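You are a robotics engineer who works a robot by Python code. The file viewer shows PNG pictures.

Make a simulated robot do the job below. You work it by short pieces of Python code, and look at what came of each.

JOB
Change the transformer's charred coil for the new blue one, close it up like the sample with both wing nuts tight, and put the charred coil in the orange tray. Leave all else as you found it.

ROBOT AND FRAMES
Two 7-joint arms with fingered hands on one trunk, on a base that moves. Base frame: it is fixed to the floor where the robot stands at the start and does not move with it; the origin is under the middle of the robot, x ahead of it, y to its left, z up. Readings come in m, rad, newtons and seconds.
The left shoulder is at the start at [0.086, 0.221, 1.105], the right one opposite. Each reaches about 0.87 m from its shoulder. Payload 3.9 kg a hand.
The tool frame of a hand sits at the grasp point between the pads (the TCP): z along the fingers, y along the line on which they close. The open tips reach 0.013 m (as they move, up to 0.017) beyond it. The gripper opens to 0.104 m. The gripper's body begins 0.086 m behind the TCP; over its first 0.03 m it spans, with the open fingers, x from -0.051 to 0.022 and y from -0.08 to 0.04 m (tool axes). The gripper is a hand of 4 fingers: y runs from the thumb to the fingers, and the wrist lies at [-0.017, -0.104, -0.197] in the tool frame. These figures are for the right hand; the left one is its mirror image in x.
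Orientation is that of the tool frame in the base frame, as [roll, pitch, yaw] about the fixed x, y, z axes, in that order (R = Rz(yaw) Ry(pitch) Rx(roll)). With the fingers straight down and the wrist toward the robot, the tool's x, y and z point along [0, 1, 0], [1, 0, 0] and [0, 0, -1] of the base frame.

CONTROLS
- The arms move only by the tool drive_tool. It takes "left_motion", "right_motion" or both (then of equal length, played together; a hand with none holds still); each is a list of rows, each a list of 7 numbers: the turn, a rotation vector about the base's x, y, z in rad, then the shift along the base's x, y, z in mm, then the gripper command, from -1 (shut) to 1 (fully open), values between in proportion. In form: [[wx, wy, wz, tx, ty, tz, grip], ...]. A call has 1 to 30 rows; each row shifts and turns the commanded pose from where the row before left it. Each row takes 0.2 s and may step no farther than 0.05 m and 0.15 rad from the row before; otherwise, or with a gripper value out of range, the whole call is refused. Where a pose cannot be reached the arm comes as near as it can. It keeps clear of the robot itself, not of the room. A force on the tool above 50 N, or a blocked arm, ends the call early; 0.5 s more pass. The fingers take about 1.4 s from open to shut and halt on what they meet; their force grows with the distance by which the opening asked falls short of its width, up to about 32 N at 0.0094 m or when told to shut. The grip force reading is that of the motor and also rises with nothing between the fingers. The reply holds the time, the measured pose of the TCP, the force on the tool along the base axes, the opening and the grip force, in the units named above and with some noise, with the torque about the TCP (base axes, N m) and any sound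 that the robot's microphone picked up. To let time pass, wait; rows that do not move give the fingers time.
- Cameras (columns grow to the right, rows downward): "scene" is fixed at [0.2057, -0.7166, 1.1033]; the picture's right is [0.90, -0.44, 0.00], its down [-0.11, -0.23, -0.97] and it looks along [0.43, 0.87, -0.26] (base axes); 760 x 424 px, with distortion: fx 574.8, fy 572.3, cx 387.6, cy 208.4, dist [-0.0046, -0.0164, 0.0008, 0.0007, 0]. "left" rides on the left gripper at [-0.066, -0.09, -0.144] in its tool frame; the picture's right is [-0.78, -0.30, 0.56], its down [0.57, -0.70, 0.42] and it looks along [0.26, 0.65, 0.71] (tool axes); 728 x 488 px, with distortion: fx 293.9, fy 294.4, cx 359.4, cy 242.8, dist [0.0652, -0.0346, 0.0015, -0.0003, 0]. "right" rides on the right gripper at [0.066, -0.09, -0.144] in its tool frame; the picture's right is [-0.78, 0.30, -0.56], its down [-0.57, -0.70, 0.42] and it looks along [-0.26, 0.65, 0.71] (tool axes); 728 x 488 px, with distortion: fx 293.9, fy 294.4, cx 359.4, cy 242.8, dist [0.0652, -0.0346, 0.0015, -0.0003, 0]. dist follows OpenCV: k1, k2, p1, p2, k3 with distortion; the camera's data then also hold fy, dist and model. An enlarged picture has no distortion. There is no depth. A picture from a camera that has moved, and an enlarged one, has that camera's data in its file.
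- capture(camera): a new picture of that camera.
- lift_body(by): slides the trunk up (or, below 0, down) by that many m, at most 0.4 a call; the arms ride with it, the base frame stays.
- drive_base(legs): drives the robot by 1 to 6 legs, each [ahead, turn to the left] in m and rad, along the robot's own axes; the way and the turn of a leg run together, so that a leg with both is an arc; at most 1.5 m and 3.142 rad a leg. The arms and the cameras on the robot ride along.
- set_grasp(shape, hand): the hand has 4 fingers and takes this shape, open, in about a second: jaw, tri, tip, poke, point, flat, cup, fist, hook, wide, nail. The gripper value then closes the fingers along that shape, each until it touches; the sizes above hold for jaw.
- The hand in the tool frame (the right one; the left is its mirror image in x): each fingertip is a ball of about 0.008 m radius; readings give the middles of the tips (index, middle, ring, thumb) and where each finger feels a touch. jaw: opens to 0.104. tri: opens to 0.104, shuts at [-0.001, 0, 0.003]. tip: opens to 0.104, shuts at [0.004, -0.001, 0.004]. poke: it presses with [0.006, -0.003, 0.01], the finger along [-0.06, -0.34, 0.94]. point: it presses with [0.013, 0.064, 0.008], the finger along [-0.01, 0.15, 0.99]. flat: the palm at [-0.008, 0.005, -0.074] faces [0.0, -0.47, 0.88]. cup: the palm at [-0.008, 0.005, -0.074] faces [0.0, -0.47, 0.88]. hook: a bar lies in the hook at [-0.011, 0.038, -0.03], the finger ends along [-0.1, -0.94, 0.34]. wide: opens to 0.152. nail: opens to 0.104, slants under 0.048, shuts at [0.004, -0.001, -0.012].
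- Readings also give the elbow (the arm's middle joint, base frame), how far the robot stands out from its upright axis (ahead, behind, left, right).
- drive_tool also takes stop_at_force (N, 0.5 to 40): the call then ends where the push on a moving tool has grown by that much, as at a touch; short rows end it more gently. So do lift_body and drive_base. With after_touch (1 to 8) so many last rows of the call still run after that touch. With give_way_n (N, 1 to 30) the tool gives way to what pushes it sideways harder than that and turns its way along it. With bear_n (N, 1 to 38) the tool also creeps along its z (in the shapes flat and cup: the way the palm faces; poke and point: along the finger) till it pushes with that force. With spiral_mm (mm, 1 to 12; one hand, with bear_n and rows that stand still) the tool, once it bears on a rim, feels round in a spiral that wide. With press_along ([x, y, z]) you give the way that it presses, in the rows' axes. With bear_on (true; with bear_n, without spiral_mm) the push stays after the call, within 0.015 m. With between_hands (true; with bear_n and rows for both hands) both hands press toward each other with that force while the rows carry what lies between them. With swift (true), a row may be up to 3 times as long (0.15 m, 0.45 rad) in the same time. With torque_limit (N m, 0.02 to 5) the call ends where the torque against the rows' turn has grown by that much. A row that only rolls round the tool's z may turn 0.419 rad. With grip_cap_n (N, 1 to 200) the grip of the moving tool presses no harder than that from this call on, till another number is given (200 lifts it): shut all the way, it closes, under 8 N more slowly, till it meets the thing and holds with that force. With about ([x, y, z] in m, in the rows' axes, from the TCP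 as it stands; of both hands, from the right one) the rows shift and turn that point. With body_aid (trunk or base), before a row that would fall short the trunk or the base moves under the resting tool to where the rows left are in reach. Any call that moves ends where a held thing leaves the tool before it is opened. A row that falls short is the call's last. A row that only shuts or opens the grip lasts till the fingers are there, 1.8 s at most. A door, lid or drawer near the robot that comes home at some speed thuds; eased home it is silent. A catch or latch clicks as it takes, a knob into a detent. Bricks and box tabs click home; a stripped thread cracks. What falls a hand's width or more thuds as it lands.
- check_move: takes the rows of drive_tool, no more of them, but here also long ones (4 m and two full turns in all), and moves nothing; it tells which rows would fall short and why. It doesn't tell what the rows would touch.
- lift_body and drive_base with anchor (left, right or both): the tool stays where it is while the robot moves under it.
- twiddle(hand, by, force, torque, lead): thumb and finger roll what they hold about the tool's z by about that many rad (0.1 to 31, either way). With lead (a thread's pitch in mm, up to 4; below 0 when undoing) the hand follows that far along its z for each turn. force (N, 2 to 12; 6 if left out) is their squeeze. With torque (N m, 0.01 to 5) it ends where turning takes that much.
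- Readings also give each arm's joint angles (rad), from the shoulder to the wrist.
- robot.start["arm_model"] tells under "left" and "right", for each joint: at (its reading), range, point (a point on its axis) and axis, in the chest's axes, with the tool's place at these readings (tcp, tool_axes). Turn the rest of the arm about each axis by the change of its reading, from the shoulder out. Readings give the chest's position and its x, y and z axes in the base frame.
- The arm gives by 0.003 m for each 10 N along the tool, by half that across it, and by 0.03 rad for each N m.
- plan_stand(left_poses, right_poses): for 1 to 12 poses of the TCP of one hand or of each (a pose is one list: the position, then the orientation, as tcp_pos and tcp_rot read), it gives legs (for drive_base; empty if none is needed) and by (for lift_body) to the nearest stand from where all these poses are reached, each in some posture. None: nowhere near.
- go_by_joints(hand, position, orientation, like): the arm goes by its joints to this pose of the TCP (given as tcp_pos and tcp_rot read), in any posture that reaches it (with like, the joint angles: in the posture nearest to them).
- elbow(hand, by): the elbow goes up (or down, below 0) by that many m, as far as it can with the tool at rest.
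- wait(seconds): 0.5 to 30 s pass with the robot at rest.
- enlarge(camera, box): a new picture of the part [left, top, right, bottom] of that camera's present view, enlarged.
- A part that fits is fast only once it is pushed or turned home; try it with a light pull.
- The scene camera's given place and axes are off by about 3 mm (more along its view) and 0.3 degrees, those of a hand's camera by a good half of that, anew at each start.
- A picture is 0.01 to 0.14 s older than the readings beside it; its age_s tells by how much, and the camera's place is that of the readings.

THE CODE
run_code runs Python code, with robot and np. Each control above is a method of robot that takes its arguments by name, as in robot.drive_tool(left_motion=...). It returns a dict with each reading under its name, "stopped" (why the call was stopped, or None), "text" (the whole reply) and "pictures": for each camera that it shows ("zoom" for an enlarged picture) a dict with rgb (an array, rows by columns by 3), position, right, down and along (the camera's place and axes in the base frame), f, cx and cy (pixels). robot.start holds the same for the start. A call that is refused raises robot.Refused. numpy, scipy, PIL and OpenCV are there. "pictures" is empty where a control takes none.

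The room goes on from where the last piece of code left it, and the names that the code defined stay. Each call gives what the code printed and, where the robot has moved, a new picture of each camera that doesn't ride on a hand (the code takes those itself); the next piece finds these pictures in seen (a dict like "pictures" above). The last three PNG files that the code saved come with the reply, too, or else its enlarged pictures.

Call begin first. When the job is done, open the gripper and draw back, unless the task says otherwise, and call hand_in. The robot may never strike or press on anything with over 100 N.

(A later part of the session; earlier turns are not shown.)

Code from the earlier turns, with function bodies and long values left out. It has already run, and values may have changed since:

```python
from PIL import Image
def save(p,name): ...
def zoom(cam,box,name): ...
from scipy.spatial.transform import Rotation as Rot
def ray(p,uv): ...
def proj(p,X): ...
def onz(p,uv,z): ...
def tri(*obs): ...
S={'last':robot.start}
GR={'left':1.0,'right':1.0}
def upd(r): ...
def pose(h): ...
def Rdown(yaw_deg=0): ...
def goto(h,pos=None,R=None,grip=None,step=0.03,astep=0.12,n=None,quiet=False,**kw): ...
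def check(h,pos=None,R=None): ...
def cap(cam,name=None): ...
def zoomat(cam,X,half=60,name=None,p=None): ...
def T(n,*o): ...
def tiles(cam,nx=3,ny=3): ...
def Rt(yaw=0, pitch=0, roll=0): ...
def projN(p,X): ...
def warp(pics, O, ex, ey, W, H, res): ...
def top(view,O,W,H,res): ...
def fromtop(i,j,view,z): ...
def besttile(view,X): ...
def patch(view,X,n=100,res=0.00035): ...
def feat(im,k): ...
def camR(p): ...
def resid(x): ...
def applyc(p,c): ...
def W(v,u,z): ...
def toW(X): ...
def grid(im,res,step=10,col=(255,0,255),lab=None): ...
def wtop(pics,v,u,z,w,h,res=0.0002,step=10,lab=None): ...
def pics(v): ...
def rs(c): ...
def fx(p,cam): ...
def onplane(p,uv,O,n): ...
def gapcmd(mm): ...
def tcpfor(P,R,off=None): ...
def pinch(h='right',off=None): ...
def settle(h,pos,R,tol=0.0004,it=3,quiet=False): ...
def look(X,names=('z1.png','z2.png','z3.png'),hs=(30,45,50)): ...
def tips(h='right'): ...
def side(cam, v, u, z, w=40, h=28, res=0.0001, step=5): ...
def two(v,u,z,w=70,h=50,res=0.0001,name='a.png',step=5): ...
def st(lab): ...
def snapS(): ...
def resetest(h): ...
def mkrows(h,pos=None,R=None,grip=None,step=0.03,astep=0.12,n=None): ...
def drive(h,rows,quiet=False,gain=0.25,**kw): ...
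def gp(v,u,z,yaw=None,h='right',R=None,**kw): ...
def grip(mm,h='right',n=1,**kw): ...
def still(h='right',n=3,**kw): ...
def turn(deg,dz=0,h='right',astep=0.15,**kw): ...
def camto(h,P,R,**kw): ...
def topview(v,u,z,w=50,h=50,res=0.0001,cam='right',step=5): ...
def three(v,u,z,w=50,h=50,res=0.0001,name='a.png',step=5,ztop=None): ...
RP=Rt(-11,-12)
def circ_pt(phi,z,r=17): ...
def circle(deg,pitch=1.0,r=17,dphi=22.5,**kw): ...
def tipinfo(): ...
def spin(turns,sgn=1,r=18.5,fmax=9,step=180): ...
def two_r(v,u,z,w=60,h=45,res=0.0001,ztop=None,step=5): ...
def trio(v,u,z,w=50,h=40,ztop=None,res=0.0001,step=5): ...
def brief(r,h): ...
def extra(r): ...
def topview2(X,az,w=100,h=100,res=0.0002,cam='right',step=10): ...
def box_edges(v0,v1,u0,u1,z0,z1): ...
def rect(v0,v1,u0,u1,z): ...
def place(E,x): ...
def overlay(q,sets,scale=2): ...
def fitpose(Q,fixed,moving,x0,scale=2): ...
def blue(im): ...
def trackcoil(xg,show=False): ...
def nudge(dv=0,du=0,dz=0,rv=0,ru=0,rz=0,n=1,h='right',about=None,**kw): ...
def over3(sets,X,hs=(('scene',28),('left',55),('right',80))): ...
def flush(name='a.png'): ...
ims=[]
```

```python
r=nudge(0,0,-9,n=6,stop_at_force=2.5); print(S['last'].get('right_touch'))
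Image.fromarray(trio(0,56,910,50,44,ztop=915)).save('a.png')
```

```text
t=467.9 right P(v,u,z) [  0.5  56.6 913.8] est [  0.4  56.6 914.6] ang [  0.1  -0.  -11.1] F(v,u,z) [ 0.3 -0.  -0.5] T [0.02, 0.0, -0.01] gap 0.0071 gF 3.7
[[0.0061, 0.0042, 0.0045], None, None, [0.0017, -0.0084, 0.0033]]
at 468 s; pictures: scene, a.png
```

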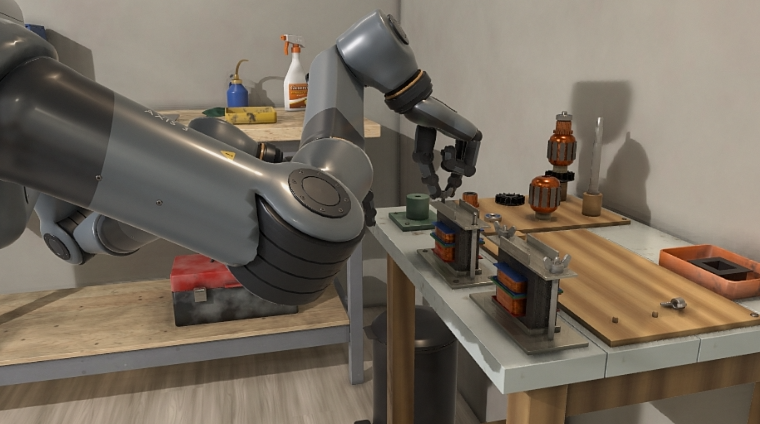

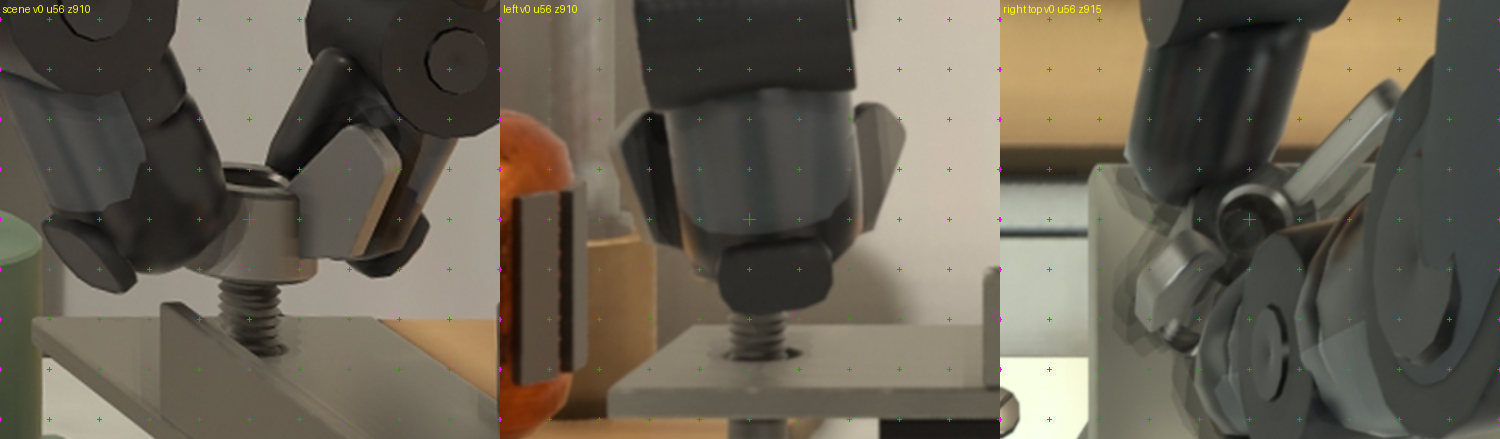

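```python
r=nudge(0,0,-3.5,n=3,stop_at_force=2.5)
drive('right',[[0,0,0,0,0,0,gapcmd(m)] for m in (10,13,16,20,24)])
p=toW(pinch()); gp(p[0],p[1],945,-11,step=0.008)
Image.fromarray(trio(0,56,910,50,44,ztop=918)).save('a.png')
```

```text
t=468.8 right P(v,u,z) [  1.7  56.2 909.6] est [  0.4  56.6 911.1] ang [  0.1  -0.  -11.1] F(v,u,z) [ 0.2  0.5 -0.2] T [0.02, -0.01, 0.02] gap 0.007 gF 3.8
t=471.2 right P(v,u,z) [  1.6  55.9 909.9] est [  0.4  56.6 911.1] ang [  0.1  -0.  -11.1] F(v,u,z) [ 0.3 -0.  -0.7] T [0.0, 0.03, 0.0] gap 0.0211 gF 0.0
t=472.6 right P(v,u,z) [  0.6  55.3 945.1] est [  1.4  55.7 945. ] ang [  0.1  -0.  -11.1] F(v,u,z) [-1.  -0.5  0. ] T [0.01, 0.01, 0.01] gap 0.0211 gF 0.1
at 473 s; pictures: scene, a.png
```

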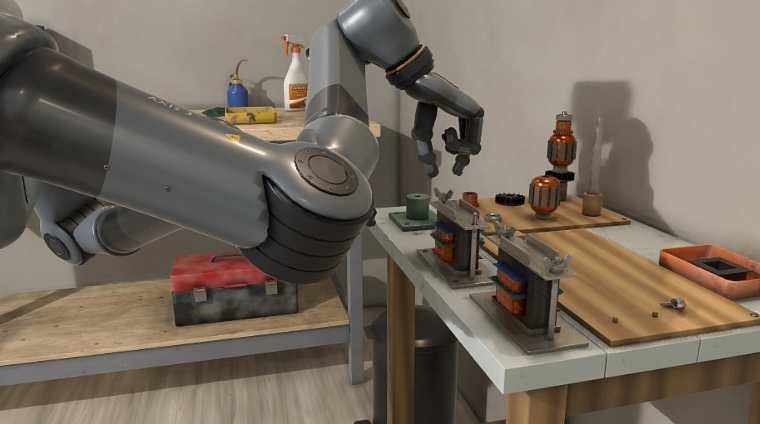

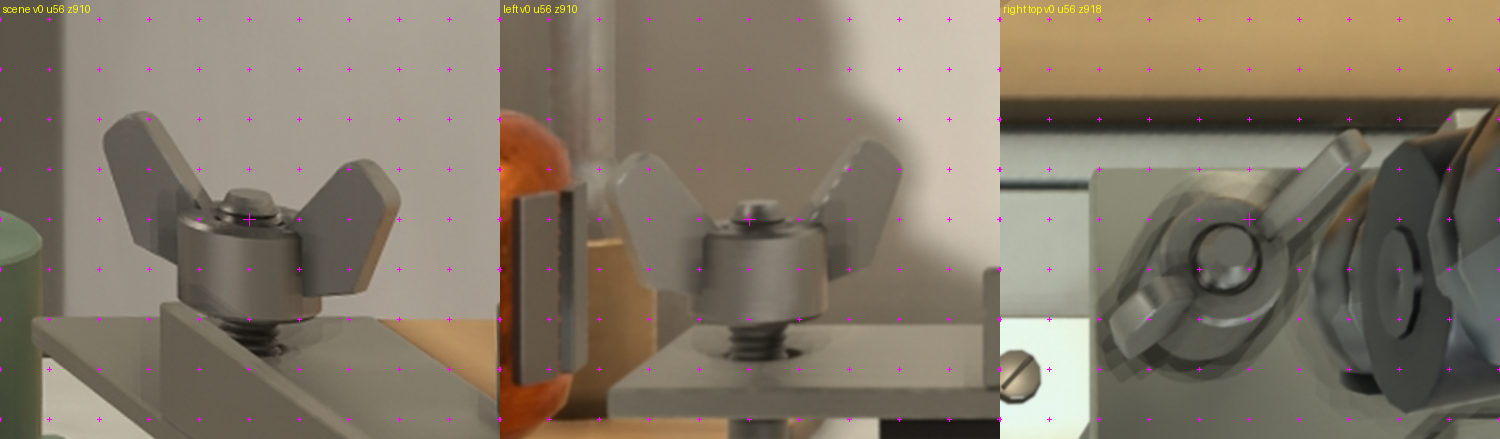

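```python
gp(0,56,975,-11); gp(150,-130,960,-11); gp(150,-130,900,-11)
r=upd(robot.set_grasp(shape='nail',hand='right')); GR['right']=1.0
ims=[]
for mm in [42,30,12]:
    r=grip(mm,quiet=True); print(mm,r['right_finger_gap'],(np.array(r['right_fingertips'])*1000).round(1).tolist())
    if mm in (42,12):
        p=toW(pose('right')[0]); ims.append(side('scene',*np.round(p+[0,0,25]),150,100,0.0002,step=10))
print(toW(pose('right')[0]))
Image.fromarray(np.hstack(ims)).save('a.png')
```

```text
t=473.4 right P(v,u,z) [  0.3  57.4 974.7] est [  0.1  56.4 974.9] ang [  0.1  -0.1 -11. ] F(v,u,z) [-0.3 -0.5 -0.1] T [-0.05, 0.01, 0.0] gap 0.0211 gF 0.1
t=475.6 right P(v,u,z) [ 149.5 -130.5  961.1] est [ 149.9 -130.1  960.3] ang [  0.2   0.2 -10.9] F(v,u,z) [-0.2 -0.4  0.1] T [0.02, -0.01, 0.0] gap 0.0211 gF 0.0
t=476.7 right P(v,u,z) [ 148.7 -131.   899.7] est [ 149.7 -130.2  899.9] ang [  0.2   0.1 -10.9] F(v,u,z) [-0.2 -0.2  0. ] T [-0.01, -0.01, 0.0] gap 0.0211 gF 0.0
42 0.0438 [[10.0, 28.7, -11.2], [-11.3, -4.4, -45.6], [-29.8, -7.7, -54.6], [1.4, -30.1, -12.6]]
30 0.0326 [[9.2, 21.0, -12.3], [-11.3, -4.4, -45.6], [-29.8, -7.7, -54.6], [1.0, -25.2, -14.3]]
12 0.0142 [[8.0, 12.6, -11.6], [-11.2, -2.9, -46.0], [-30.5, -6.8, -53.1], [1.1, -16.9, -12.6]]
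[ 149.9732 -135.0533  903.1   ]
at 482 s; pictures: scene, a.png
```

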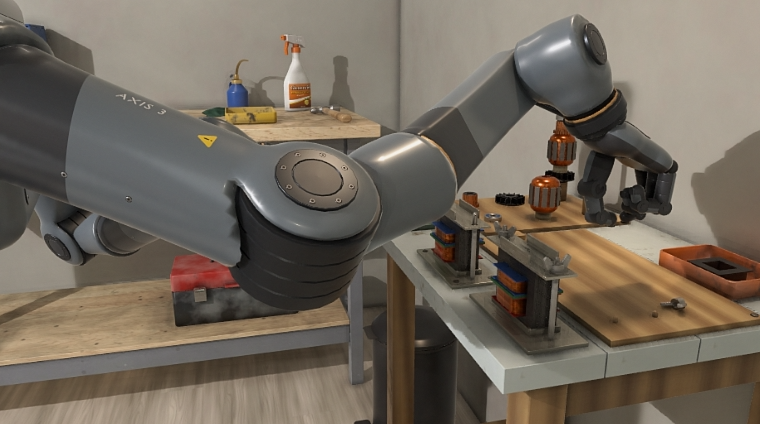

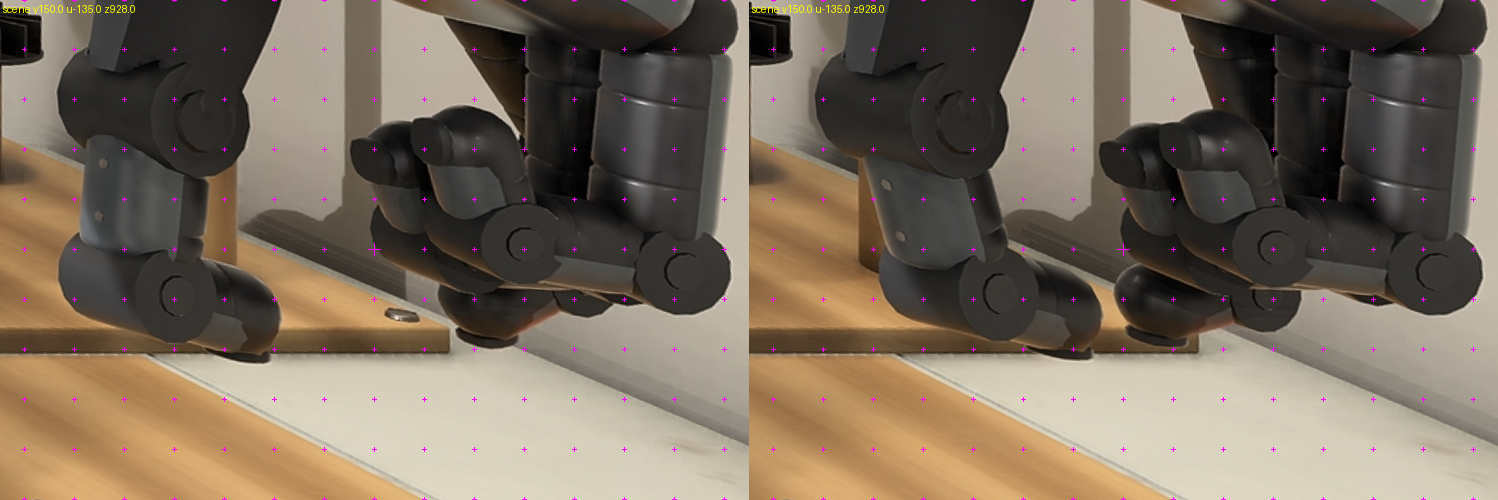

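```python
r=upd(robot.set_grasp(shape='poke',hand='right')); GR['right']=1.0
OFF=np.array([0.007,0.001,0.003]); print(r['right_fingertips'])
gp(200,-215,875,R=RP)
X=W(183,-207,834)
Q={c:fx(zoomat(c,X,h),c) for c,h in (('scene',22),('right',40))}
def circle3(r,h,n=24): 
    P=[np.array([r*np.cos(a),r*np.sin(a),h]) for a in np.linspace(0,2*np.pi,n+1)]; return list(zip(P[:-1],P[1:]))
WING=[(6.5,1.7),(12,1.9),(15.7,13.3),(14.6,15.9),(12.6,16.7),(5,9)]
NUT=circle3(6.5,0)+circle3(6.5,9)+circle3(3.5,9)
for sx in (1,-1):
    for t in (1.5,-1.5):
        P=[np.array([t,sx*a,b]) for a,b in WING]; NUT+=list(zip(P[:-1],P[1:]))
def nutpose(v,u,z,az,roll):
    R=Rot.from_euler('z',az,degrees=True)*Rot.from_euler('x',roll,degrees=True)*Rot.from_euler('y',-90,degrees=True)
    return np.r_[v,u,z,np.degrees(R.as_rotvec())]
xn=nutpose(185,-206,834.5,7,-18)
for c in Q: Image.fromarray(overlay(Q[c],[(place(NUT,xn),(0,255,0))])).save(f'o_{c}.png')
```

```text
[[0.0063, 0.006, 0.0035], [-0.011, -0.0026, -0.0438], [-0.0294, -0.0063, -0.0484], [0.0102, 0.0015, -0.0373]]
t=484.6 right P(v,u,z) [ 202.4 -216.1  876.5] est [ 200.6 -215.3  875.4] ang [ -0.1 -11.7 -11. ] F(v,u,z) [0.9 0.2 0.5] T [0.06, 0.03, -0.02] gap 0.0001 gF 0.1
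at 485 s; pictures: scene, o_scene.png, o_right.png
```

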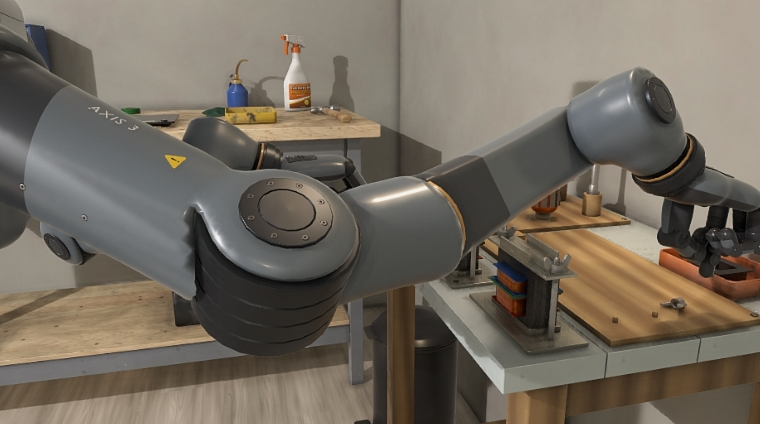

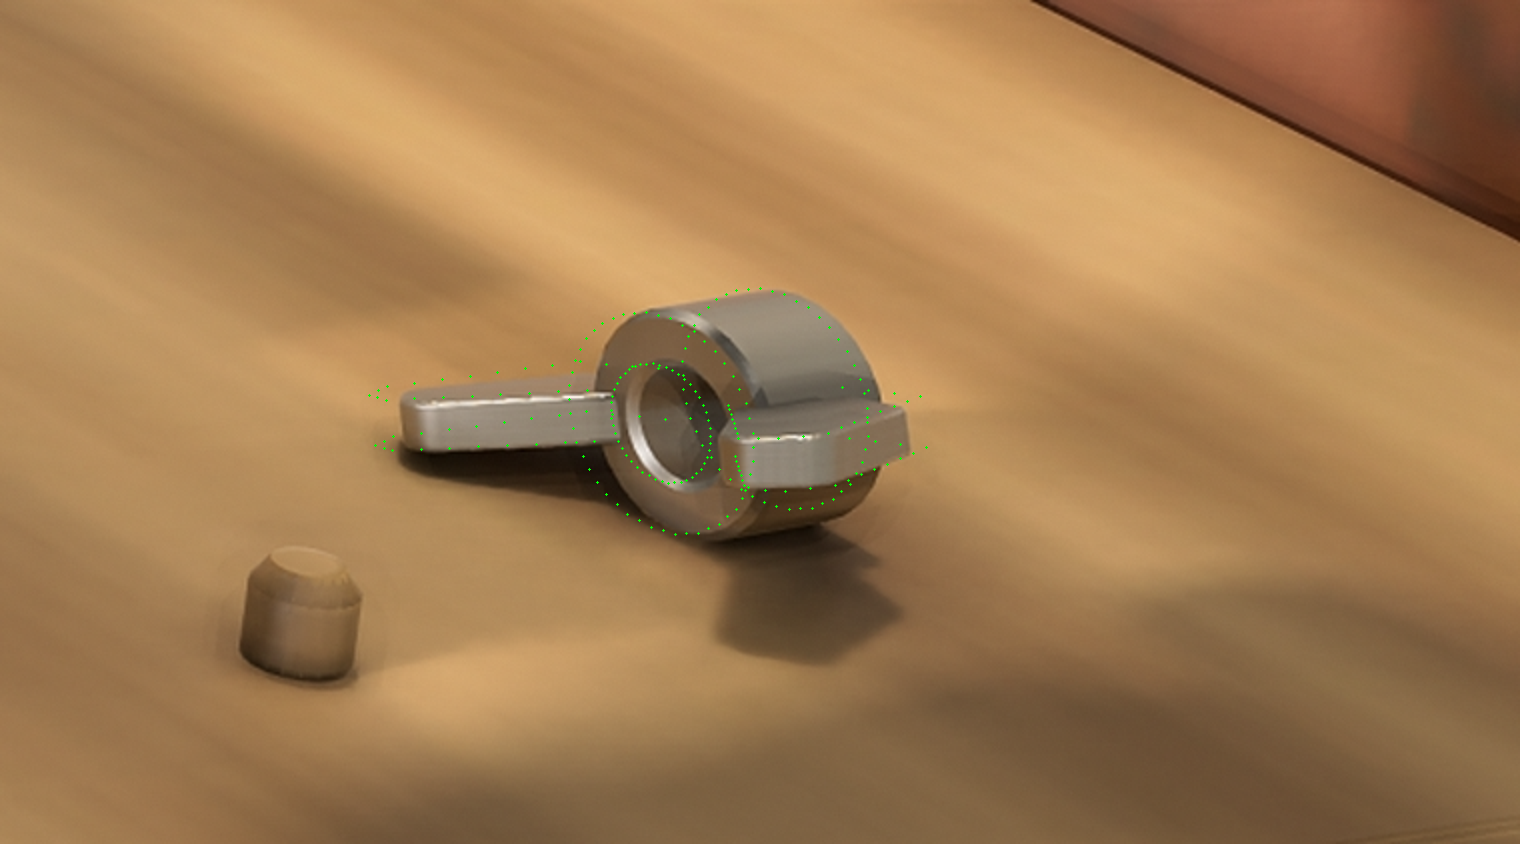

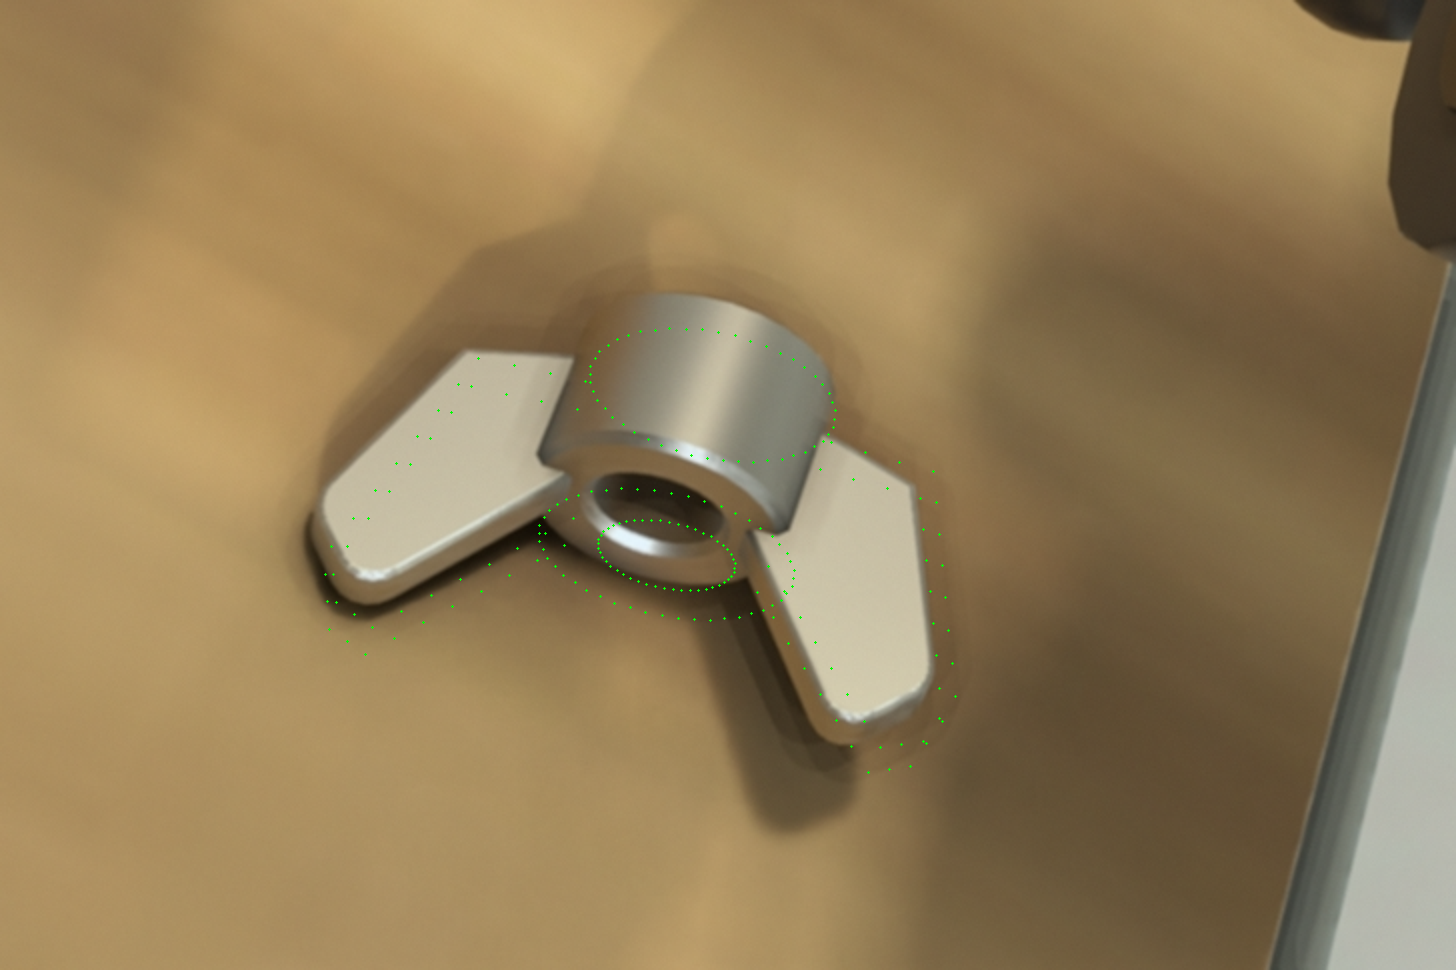

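```python
OFF=np.array(S['last']['right_fingertips'][0]); 
xn=nutpose(185.7,-206.2,834.3,6,-18)
gp(183.5,-206.4,865,R=RP); gp(183.5,-206.4,853,R=RP,step=0.003,stop_at_force=2); print(tips()[0])
def ballE(q,c,r=8):
    d=toW(q['position'])-np.array(c); d/=np.linalg.norm(d); a=np.cross(d,[0,0,1]); a/=np.linalg.norm(a); b=np.cross(d,a)
    P=[np.array(c)+r*(a*np.cos(t)+b*np.sin(t)) for t in np.linspace(0,2*np.pi,25)]; return list(zip(P[:-1],P[1:]))
def lookball(c,xn=None,X=None,name='a.png'):
    X=W(185,-206,840) if X is None else X
    Q={k:fx(zoomat(k,X,h),k) for k,h in (('scene',25),('right',50))}
    ims=[overlay(Q[k],([(place(NUT,xn),(0,255,0))] if xn is not None else [])+([(ballE(Q[k],c),(255,255,0))] if c is not None else []),1) for k in Q]
    ims[0]=np.pad(ims[0],((0,ims[1].shape[0]-ims[0].shape[0]),(0,0),(0,0)))
    Image.fromarray(np.hstack(ims)).save(name); return Q
Q=lookball((183.5,-206.4,853),xn)
```

```text
t=485.5 right P(v,u,z) [ 184.4 -207.8  862.9] est [ 183.7 -206.7  864.5] ang [ -0.1 -11.7 -11. ] F(v,u,z) [0.2 0.  0.4] T [-0.04, -0.01, -0.01] gap 0.0001 gF 0.0
t=486.6 right P(v,u,z) [ 184.5 -205.4  852.8] est [ 183.8 -206.1  852.9] ang [ -0.1 -11.7 -10.9] F(v,u,z) [-0.6  0.3  0.5] T [0.02, -0.01, -0.01] gap 0.0001 gF 0.0
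[184.5, -205.4, 852.8]
at 487 s; pictures: scene, a.png
```

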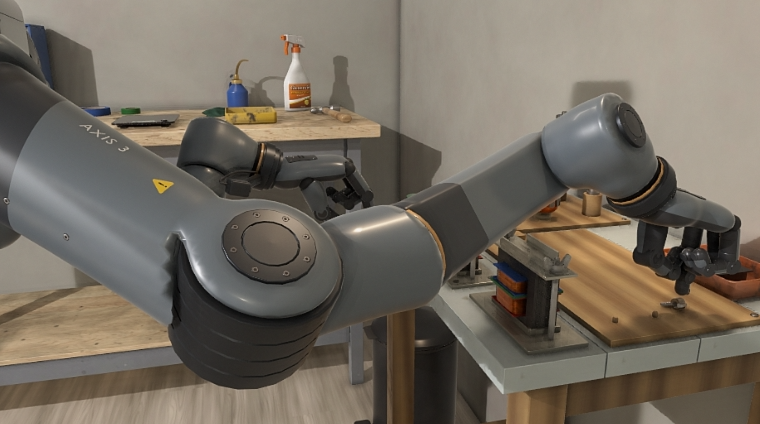

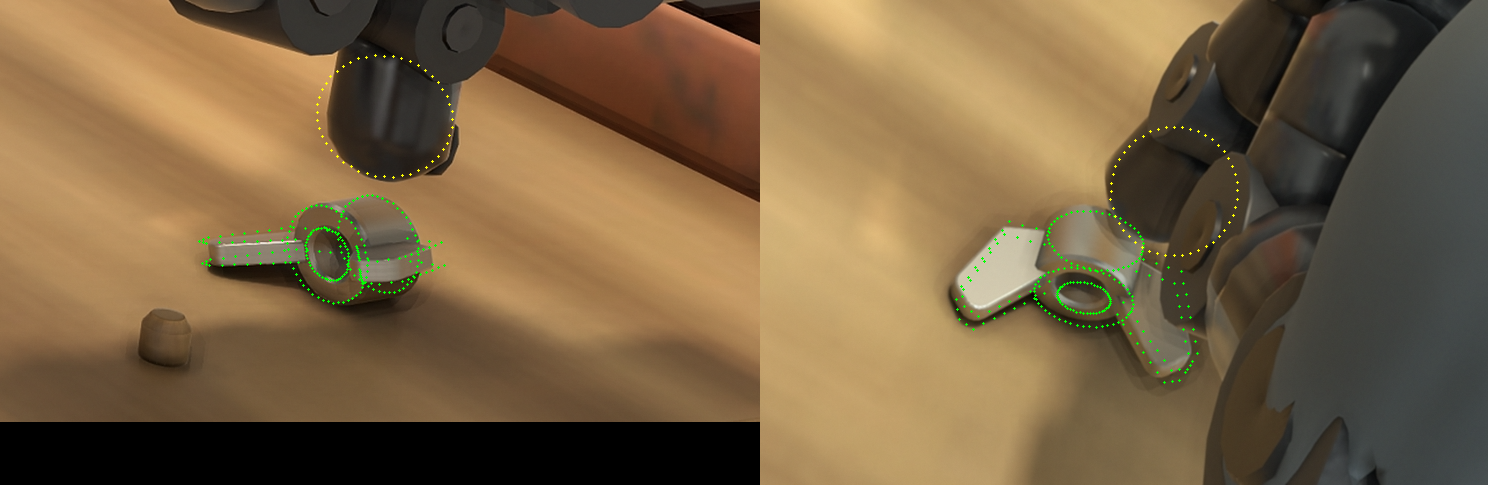

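```python
nudge(0,0,-3.5,n=3,stop_at_force=2.5)
for i in range(4):
    r=upd(robot.wait(seconds=1)); f=r['right_mean force']; print(f,r.get('right_touch'),tips()[0])
    if f[2]>0.6: break
    nudge(0,0,-0.8,quiet=True)
Q=lookball((184.5,-206,848.3),xn)
```

```text
t=487.5 right P(v,u,z) [ 183.9 -206.3  849.4] est [ 183.8 -206.1  849.4] ang [ -0.1 -11.7 -11. ] F(v,u,z) [ 0.5 -0.5 -0.4] T [0.02, 0.03, 0.0] gap 0.0001 gF 0.2
[-0.14, 0.05, 0.28] None [181.7, -206.3, 848.4]
[0.03, 0.26, 0.39] [[0.0073, -0.0019, 0.0092], None, None, None] [182.9, -206.3, 849.0]
[0.33, -0.28, 1.89] [[0.0068, -0.0016, 0.0087], None, None, None] [181.3, -206.9, 846.0]
at 492 s; pictures: scene, a.png
```

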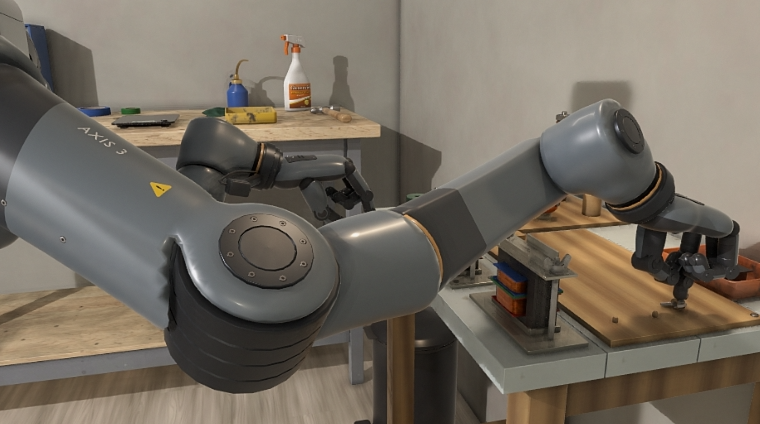

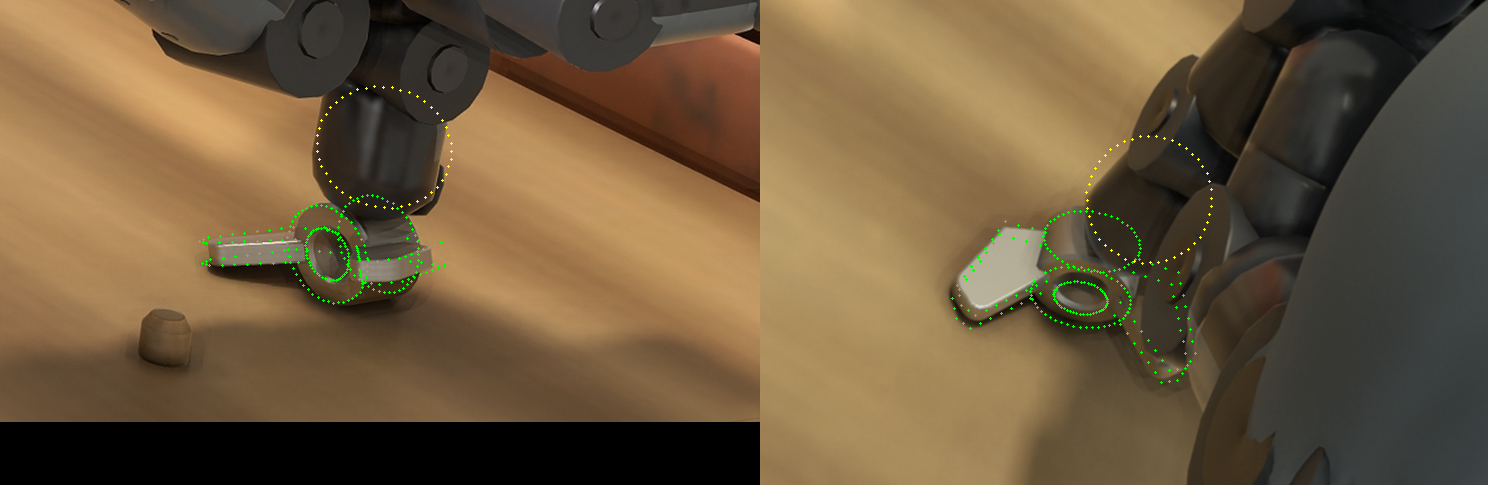

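```python
r=nudge(5,0.5,0.2,n=5); r=upd(robot.wait(seconds=0.6)); print(r['right_mean force'],r.get('right_touch'),tips()[0])
Q=lookball(None,xn)
```

```text
t=493.7 right P(v,u,z) [ 188.4 -204.5  847.5] est [ 188.8 -205.6  848. ] ang [ -0.1 -11.7 -10.9] F(v,u,z) [-0.5  0.1  2.3] T [0.02, 0.01, -0.02] gap 0.0001 gF 0.1
[-0.47, -0.03, 2.47] [[0.0069, -0.0038, 0.0081], None, None, None] [186.7, -205.0, 846.9]
at 494 s; pictures: scene, a.png
```

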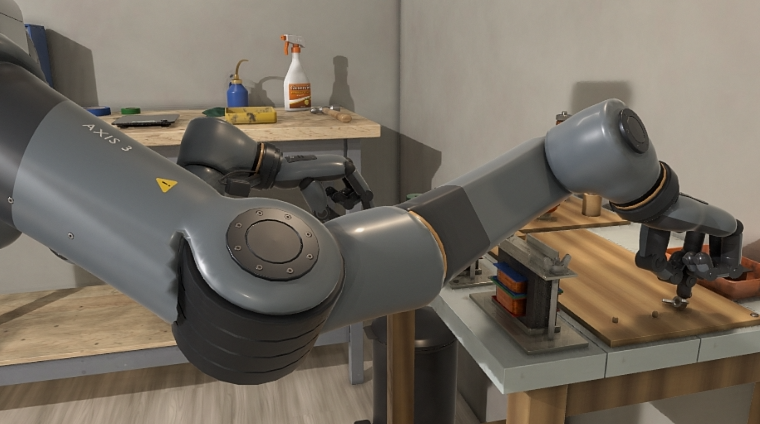

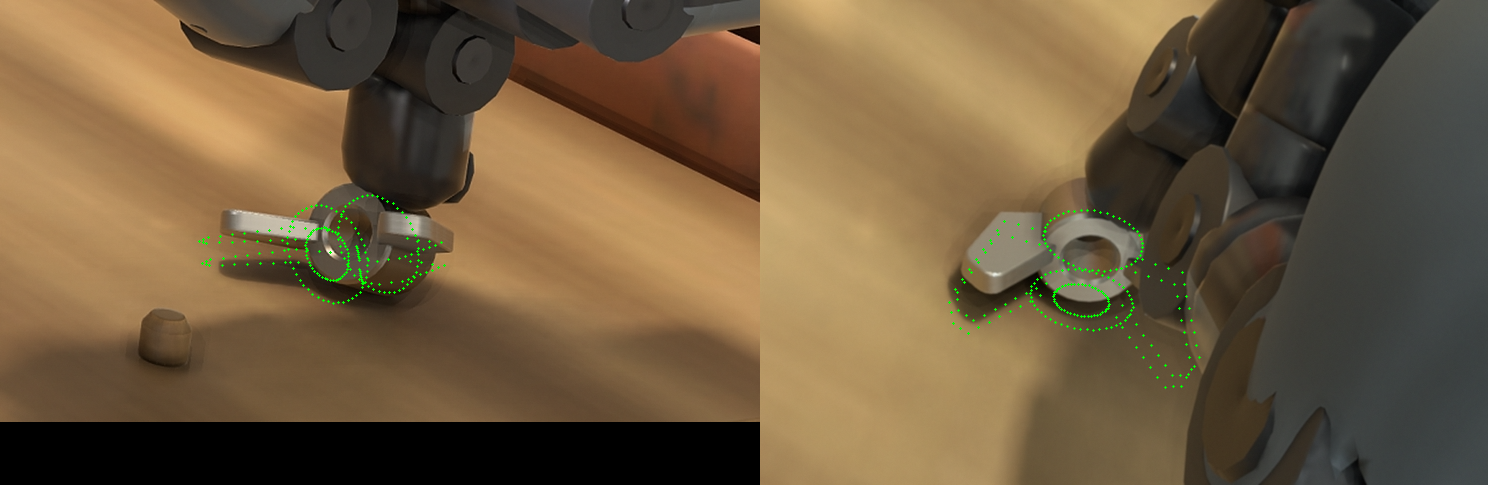

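```python
r=nudge(6,0.6,0,n=6); r=upd(robot.wait(seconds=0.6)); print(r['right_mean force'],r.get('right_touch'),tips()[0])
Q=lookball(None,None)
```

```text
t=495.8 right P(v,u,z) [ 194.2 -205.1  847.8] est [ 194.8 -205.   848. ] ang [ -0.1 -11.7 -11. ] F(v,u,z) [0.1 0.1 1.7] T [0.0, 0.04, 0.02] gap 0.0001 gF 0.1
[0.49, 0.33, 1.65] [[0.0063, -0.0042, 0.0062], None, None, None] [195.4, -204.4, 845.9]
at 496 s; pictures: scene, a.png
```

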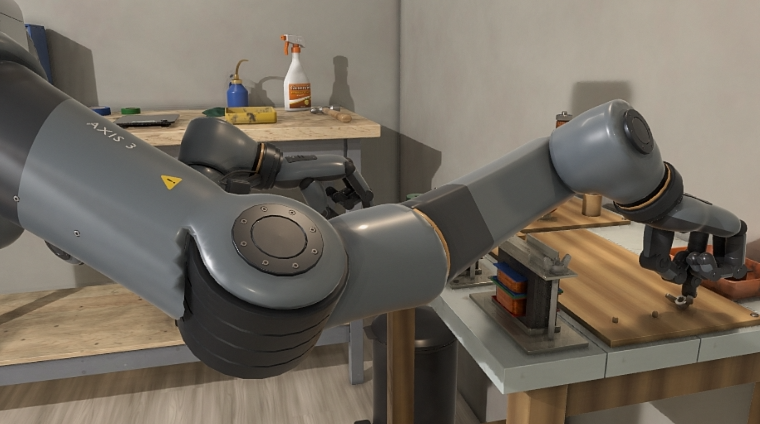

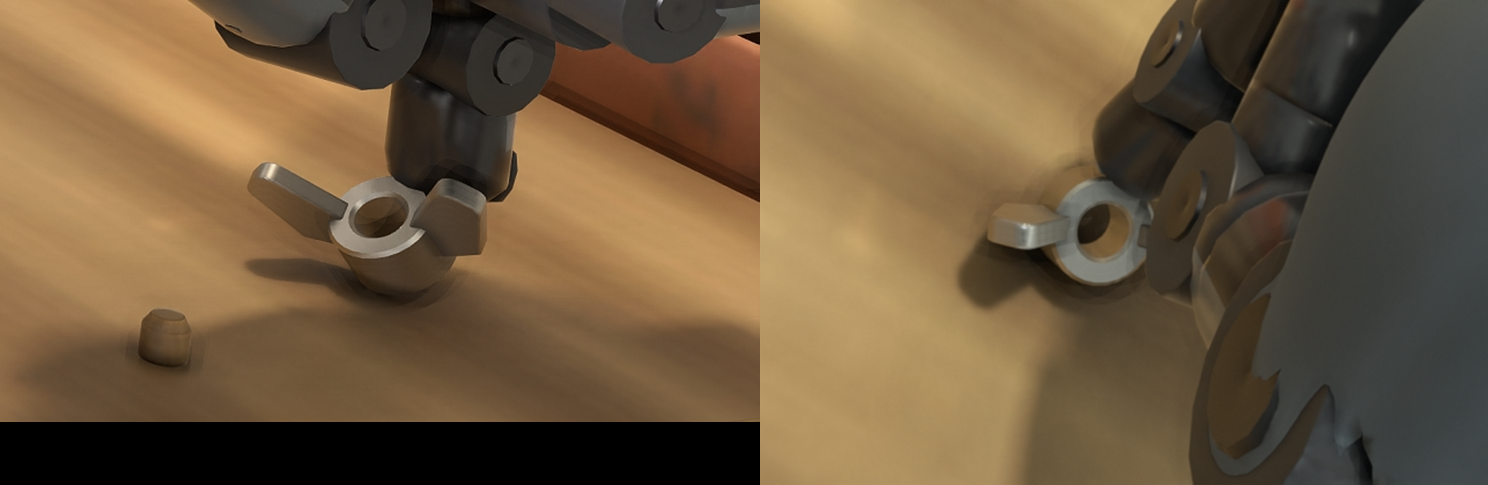

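```python
r=nudge(5,0.5,-1.0,n=6); print(r.get('right_touch'))
r=nudge(9,0.9,0,n=6); print(r.get('right_touch'))
Q=lookball(None,None,X=W(192,-206,840))
```

```text
t=497.9 right P(v,u,z) [ 199.6 -203.5  845.8] est [ 199.8 -204.5  847. ] ang [ -0.1 -11.7 -11. ] F(v,u,z) [ 0.1 -0.7  0.7] T [0.03, 0.0, -0.03] gap 0.0001 gF 0.1
[[0.0054, -0.0064, 0.0048], None, None, None]
t=499.4 right P(v,u,z) [ 209.3 -202.3  846.1] est [ 208.8 -203.6  847. ] ang [ -0.1 -11.7 -10.9] F(v,u,z) [0.4 1.1 0.3] T [0.02, -0.04, 0.01] gap 0.0001 gF 0.0
None
at 499 s; pictures: scene, a.png
```

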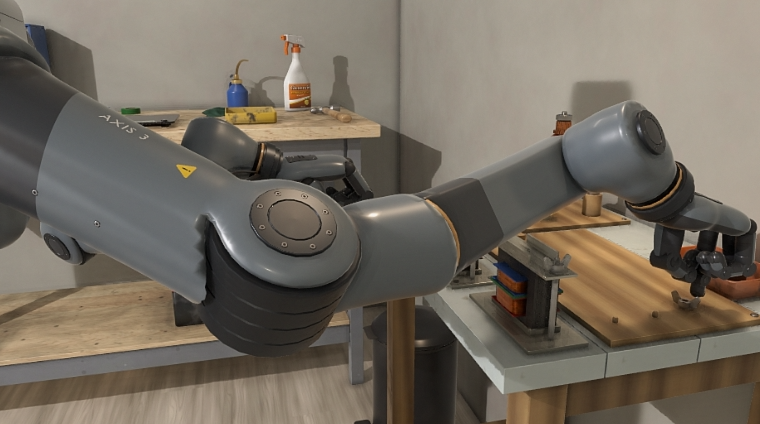

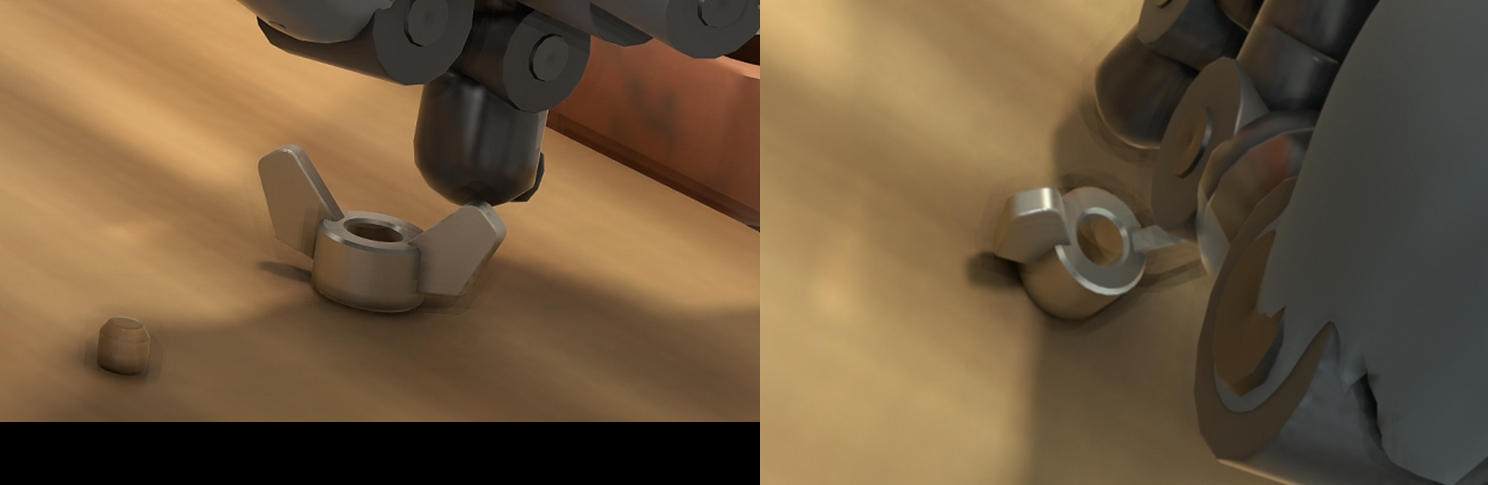

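```python
p=toW(pinch()); gp(p[0],p[1],890,R=RP,step=0.01)
gp(190,-207,915,-20)
r=upd(robot.set_grasp(shape='nail',hand='right')); GR['right']=1.0
OFF=np.array([0.0045,-0.002,-0.012])
grip(23); print(S['last']['right_fingertips'])
gp(190,-207,875,-20)
Image.fromarray(two_r(190,-206,837,ztop=836.7)).save('a.png')
```

```text
t=500.7 right P(v,u,z) [ 208.1 -201.3  889.5] est [ 209.  -202.1  889.9] ang [ -0.1 -11.7 -11. ] F(v,u,z) [ 0.3 -0.1  0.1] T [0.01, 0.0, -0.02] gap 0.0001 gF 0.1
t=501.8 right P(v,u,z) [ 190.1 -204.2  915.4] est [ 190.  -206.3  915.1] ang [ -0.2  -0.1 -19.7] F(v,u,z) [ 0.4 -0.   0.9] T [0.0, 0.01, 0.01] gap 0.0001 gF 0.0
t=504.8 right P(v,u,z) [ 186.4 -208.1  929.6] est [ 186.6 -208.4  929.6] ang [ -0.2  -0.1 -19.7] F(v,u,z) [ 0.2  1.2 -0.2] T [0.0, 0.04, 0.02] gap 0.0243 gF 0.0
[[0.0085, 0.018, -0.0122], [-0.011, -0.0026, -0.0459], [-0.0299, -0.0064, -0.0539], [0.001, -0.0213, -0.0126]]
t=505.8 right P(v,u,z) [ 191.  -208.1  874.7] est [ 190.2 -207.3  874.9] ang [ -0.2  -0.1 -19.7] F(v,u,z) [-0.4 -0.7  0.6] T [-0.02, -0.02, 0.0] gap 0.024 gF 0.1
at 506 s; pictures: scene, a.png
```

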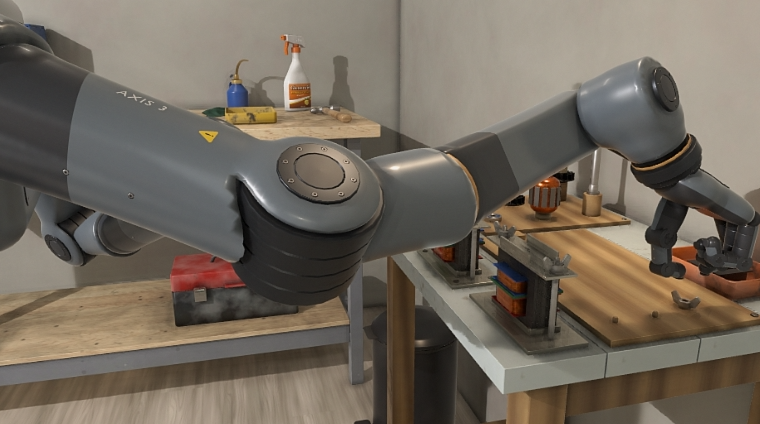

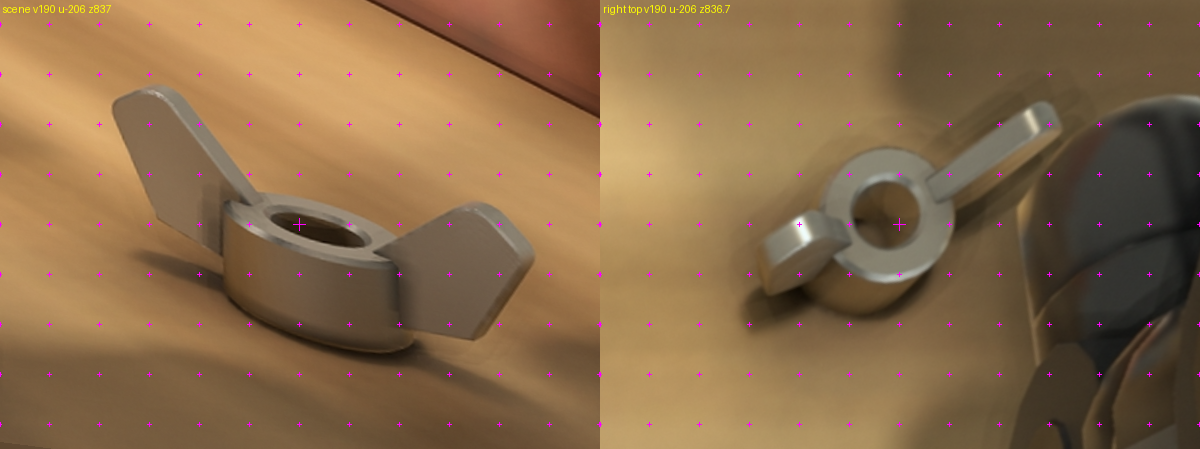

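```python
gp(190.5,-204.8,870,-2); gp(190.5,-204.8,855,-2,step=0.008); gp(190.5,-204.8,842,-2,step=0.004,stop_at_force=3)
print(tips())
Image.fromarray(two_r(191.5,-205.5,837,w=70,h=50,ztop=836.7)).save('a.png')
```

```text
t=506.8 right P(v,u,z) [ 190.3 -204.8  868.1] est [ 190.4 -204.8  869.5] ang [-0.2 -0.1 -2. ] F(v,u,z) [-0.5  0.6  0.8] T [0.03, 0.0, -0.01] gap 0.024 gF 0.0
t=507.6 right P(v,u,z) [ 190.3 -205.8  852.1] est [ 190.4 -205.1  854.3] ang [ 0.1 -0.  -2.1] F(v,u,z) [-0.1  0.7 -0.5] T [0.01, 0.02, 0.01] gap 0.024 gF 0.1
t=508.8 right P(v,u,z) [ 189.5 -205.4  840.8] est [ 190.2 -205.   841.7] ang [ 0.1 -0.  -2.1] F(v,u,z) [ 0.2 -0.4  0.7] T [0.0, -0.02, -0.02] gap 0.024 gF 0.1
[[210.4, -198.0, 839.1], [190.7, -221.6, 873.7], [171.0, -211.9, 841.4]]
at 509 s; pictures: scene, a.png
```

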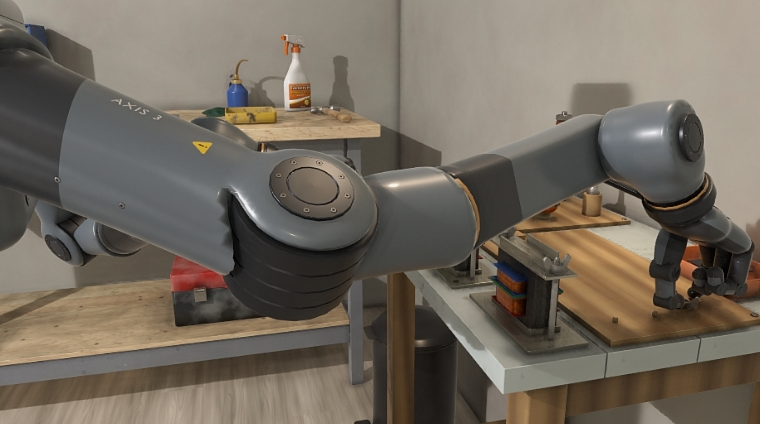

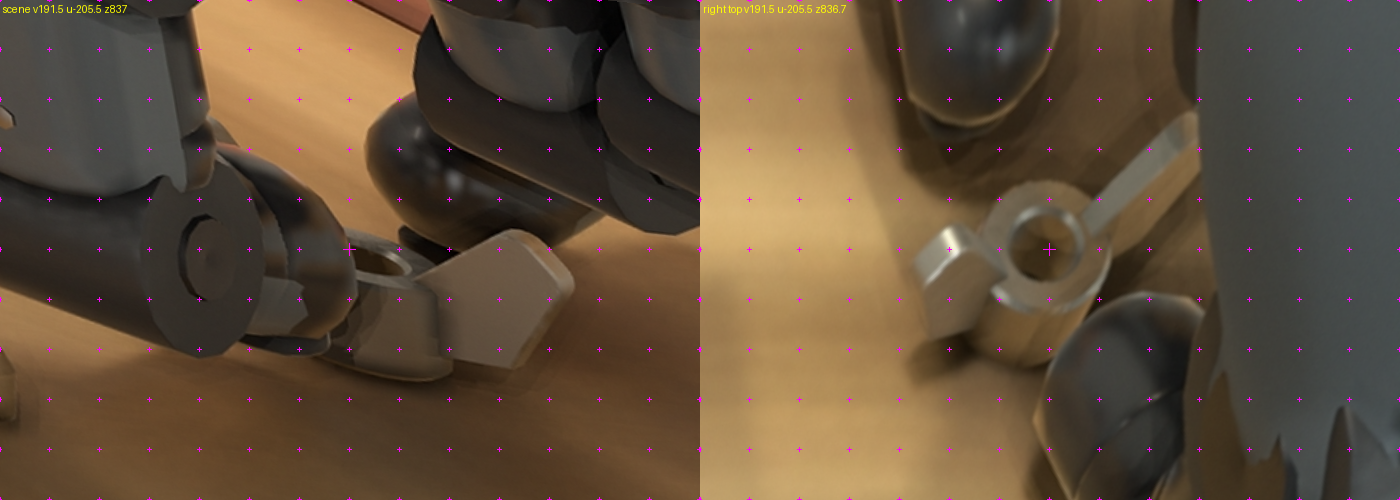

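```python
grip(20)
r=nudge(0.3,0,-9,n=6,stop_at_force=2.5)
r=drive('right',[[0,0,0,0,0,0,gapcmd(20)]]*4,bear_n=3); print(tips(),r.get('right_touch'))
ims=[two_r(191.5,-205.5,837,w=70,h=40,ztop=836.7)]
r=drive('right',[[0,0,0,0,0,0,-1]]*1,grip_cap_n=4,bear_n=3); print(tips(),r.get('right_touch'))
ims.append(two_r(191.5,-205.5,837,w=70,h=40,ztop=836.7))
Image.fromarray(np.vstack(ims)).save('a.png')
```

```text
t=509.5 right P(v,u,z) [ 189.5 -205.5  840.8] est [ 190.2 -205.   841.7] ang [ 0.1 -0.  -2.1] F(v,u,z) [-0.4 -0.9  0.5] T [0.01, -0.02, -0.02] gap 0.0217 gF 0.0
t=511.3 right P(v,u,z) [ 190.6 -205.4  836.1] est [ 190.6 -205.4  836.1] ang [ 0.1 -0.  -2.1] F(v,u,z) [-0.8  0.3  0.9] T [0.05, 0.0, 0.02] gap 0.021 gF 0.1 STOP=stopped in row 6 (right hand): the force on the tool changed by as much as was asked; the 
t=512.6 right P(v,u,z) [ 190.1 -205.   835.8] est [ 190.1 -205.   835.8] ang [ 0.1 -0.1 -2.1] F(v,u,z) [-0.3  0.   3. ] T [0.03, 0.04, 0.0] gap 0.0218 gF 0.1
[[207.7, -197.4, 835.4], [191.6, -220.7, 870.1], [174.5, -212.0, 836.5]] [[0.0087, 0.0173, -0.0044], None, None, [0.0058, -0.0136, -0.0038]]
t=513.3 right P(v,u,z) [ 190.7 -204.2  836.2] est [ 190.7 -204.2  836.2] ang [ 0.1 -0.1 -2.1] F(v,u,z) [ 1.1 -0.2  3.2] T [0.05, -0.04, 0.02] gap 0.0113 gF 3.6
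[[201.9, -198.6, 836.2], [192.1, -219.9, 870.5], [178.3, -210.8, 837.3]] [[0.0073, 0.0076, -0.0084], None, None, [0.0017, -0.0088, -0.0088]]
at 513 s; pictures: scene, a.png
```

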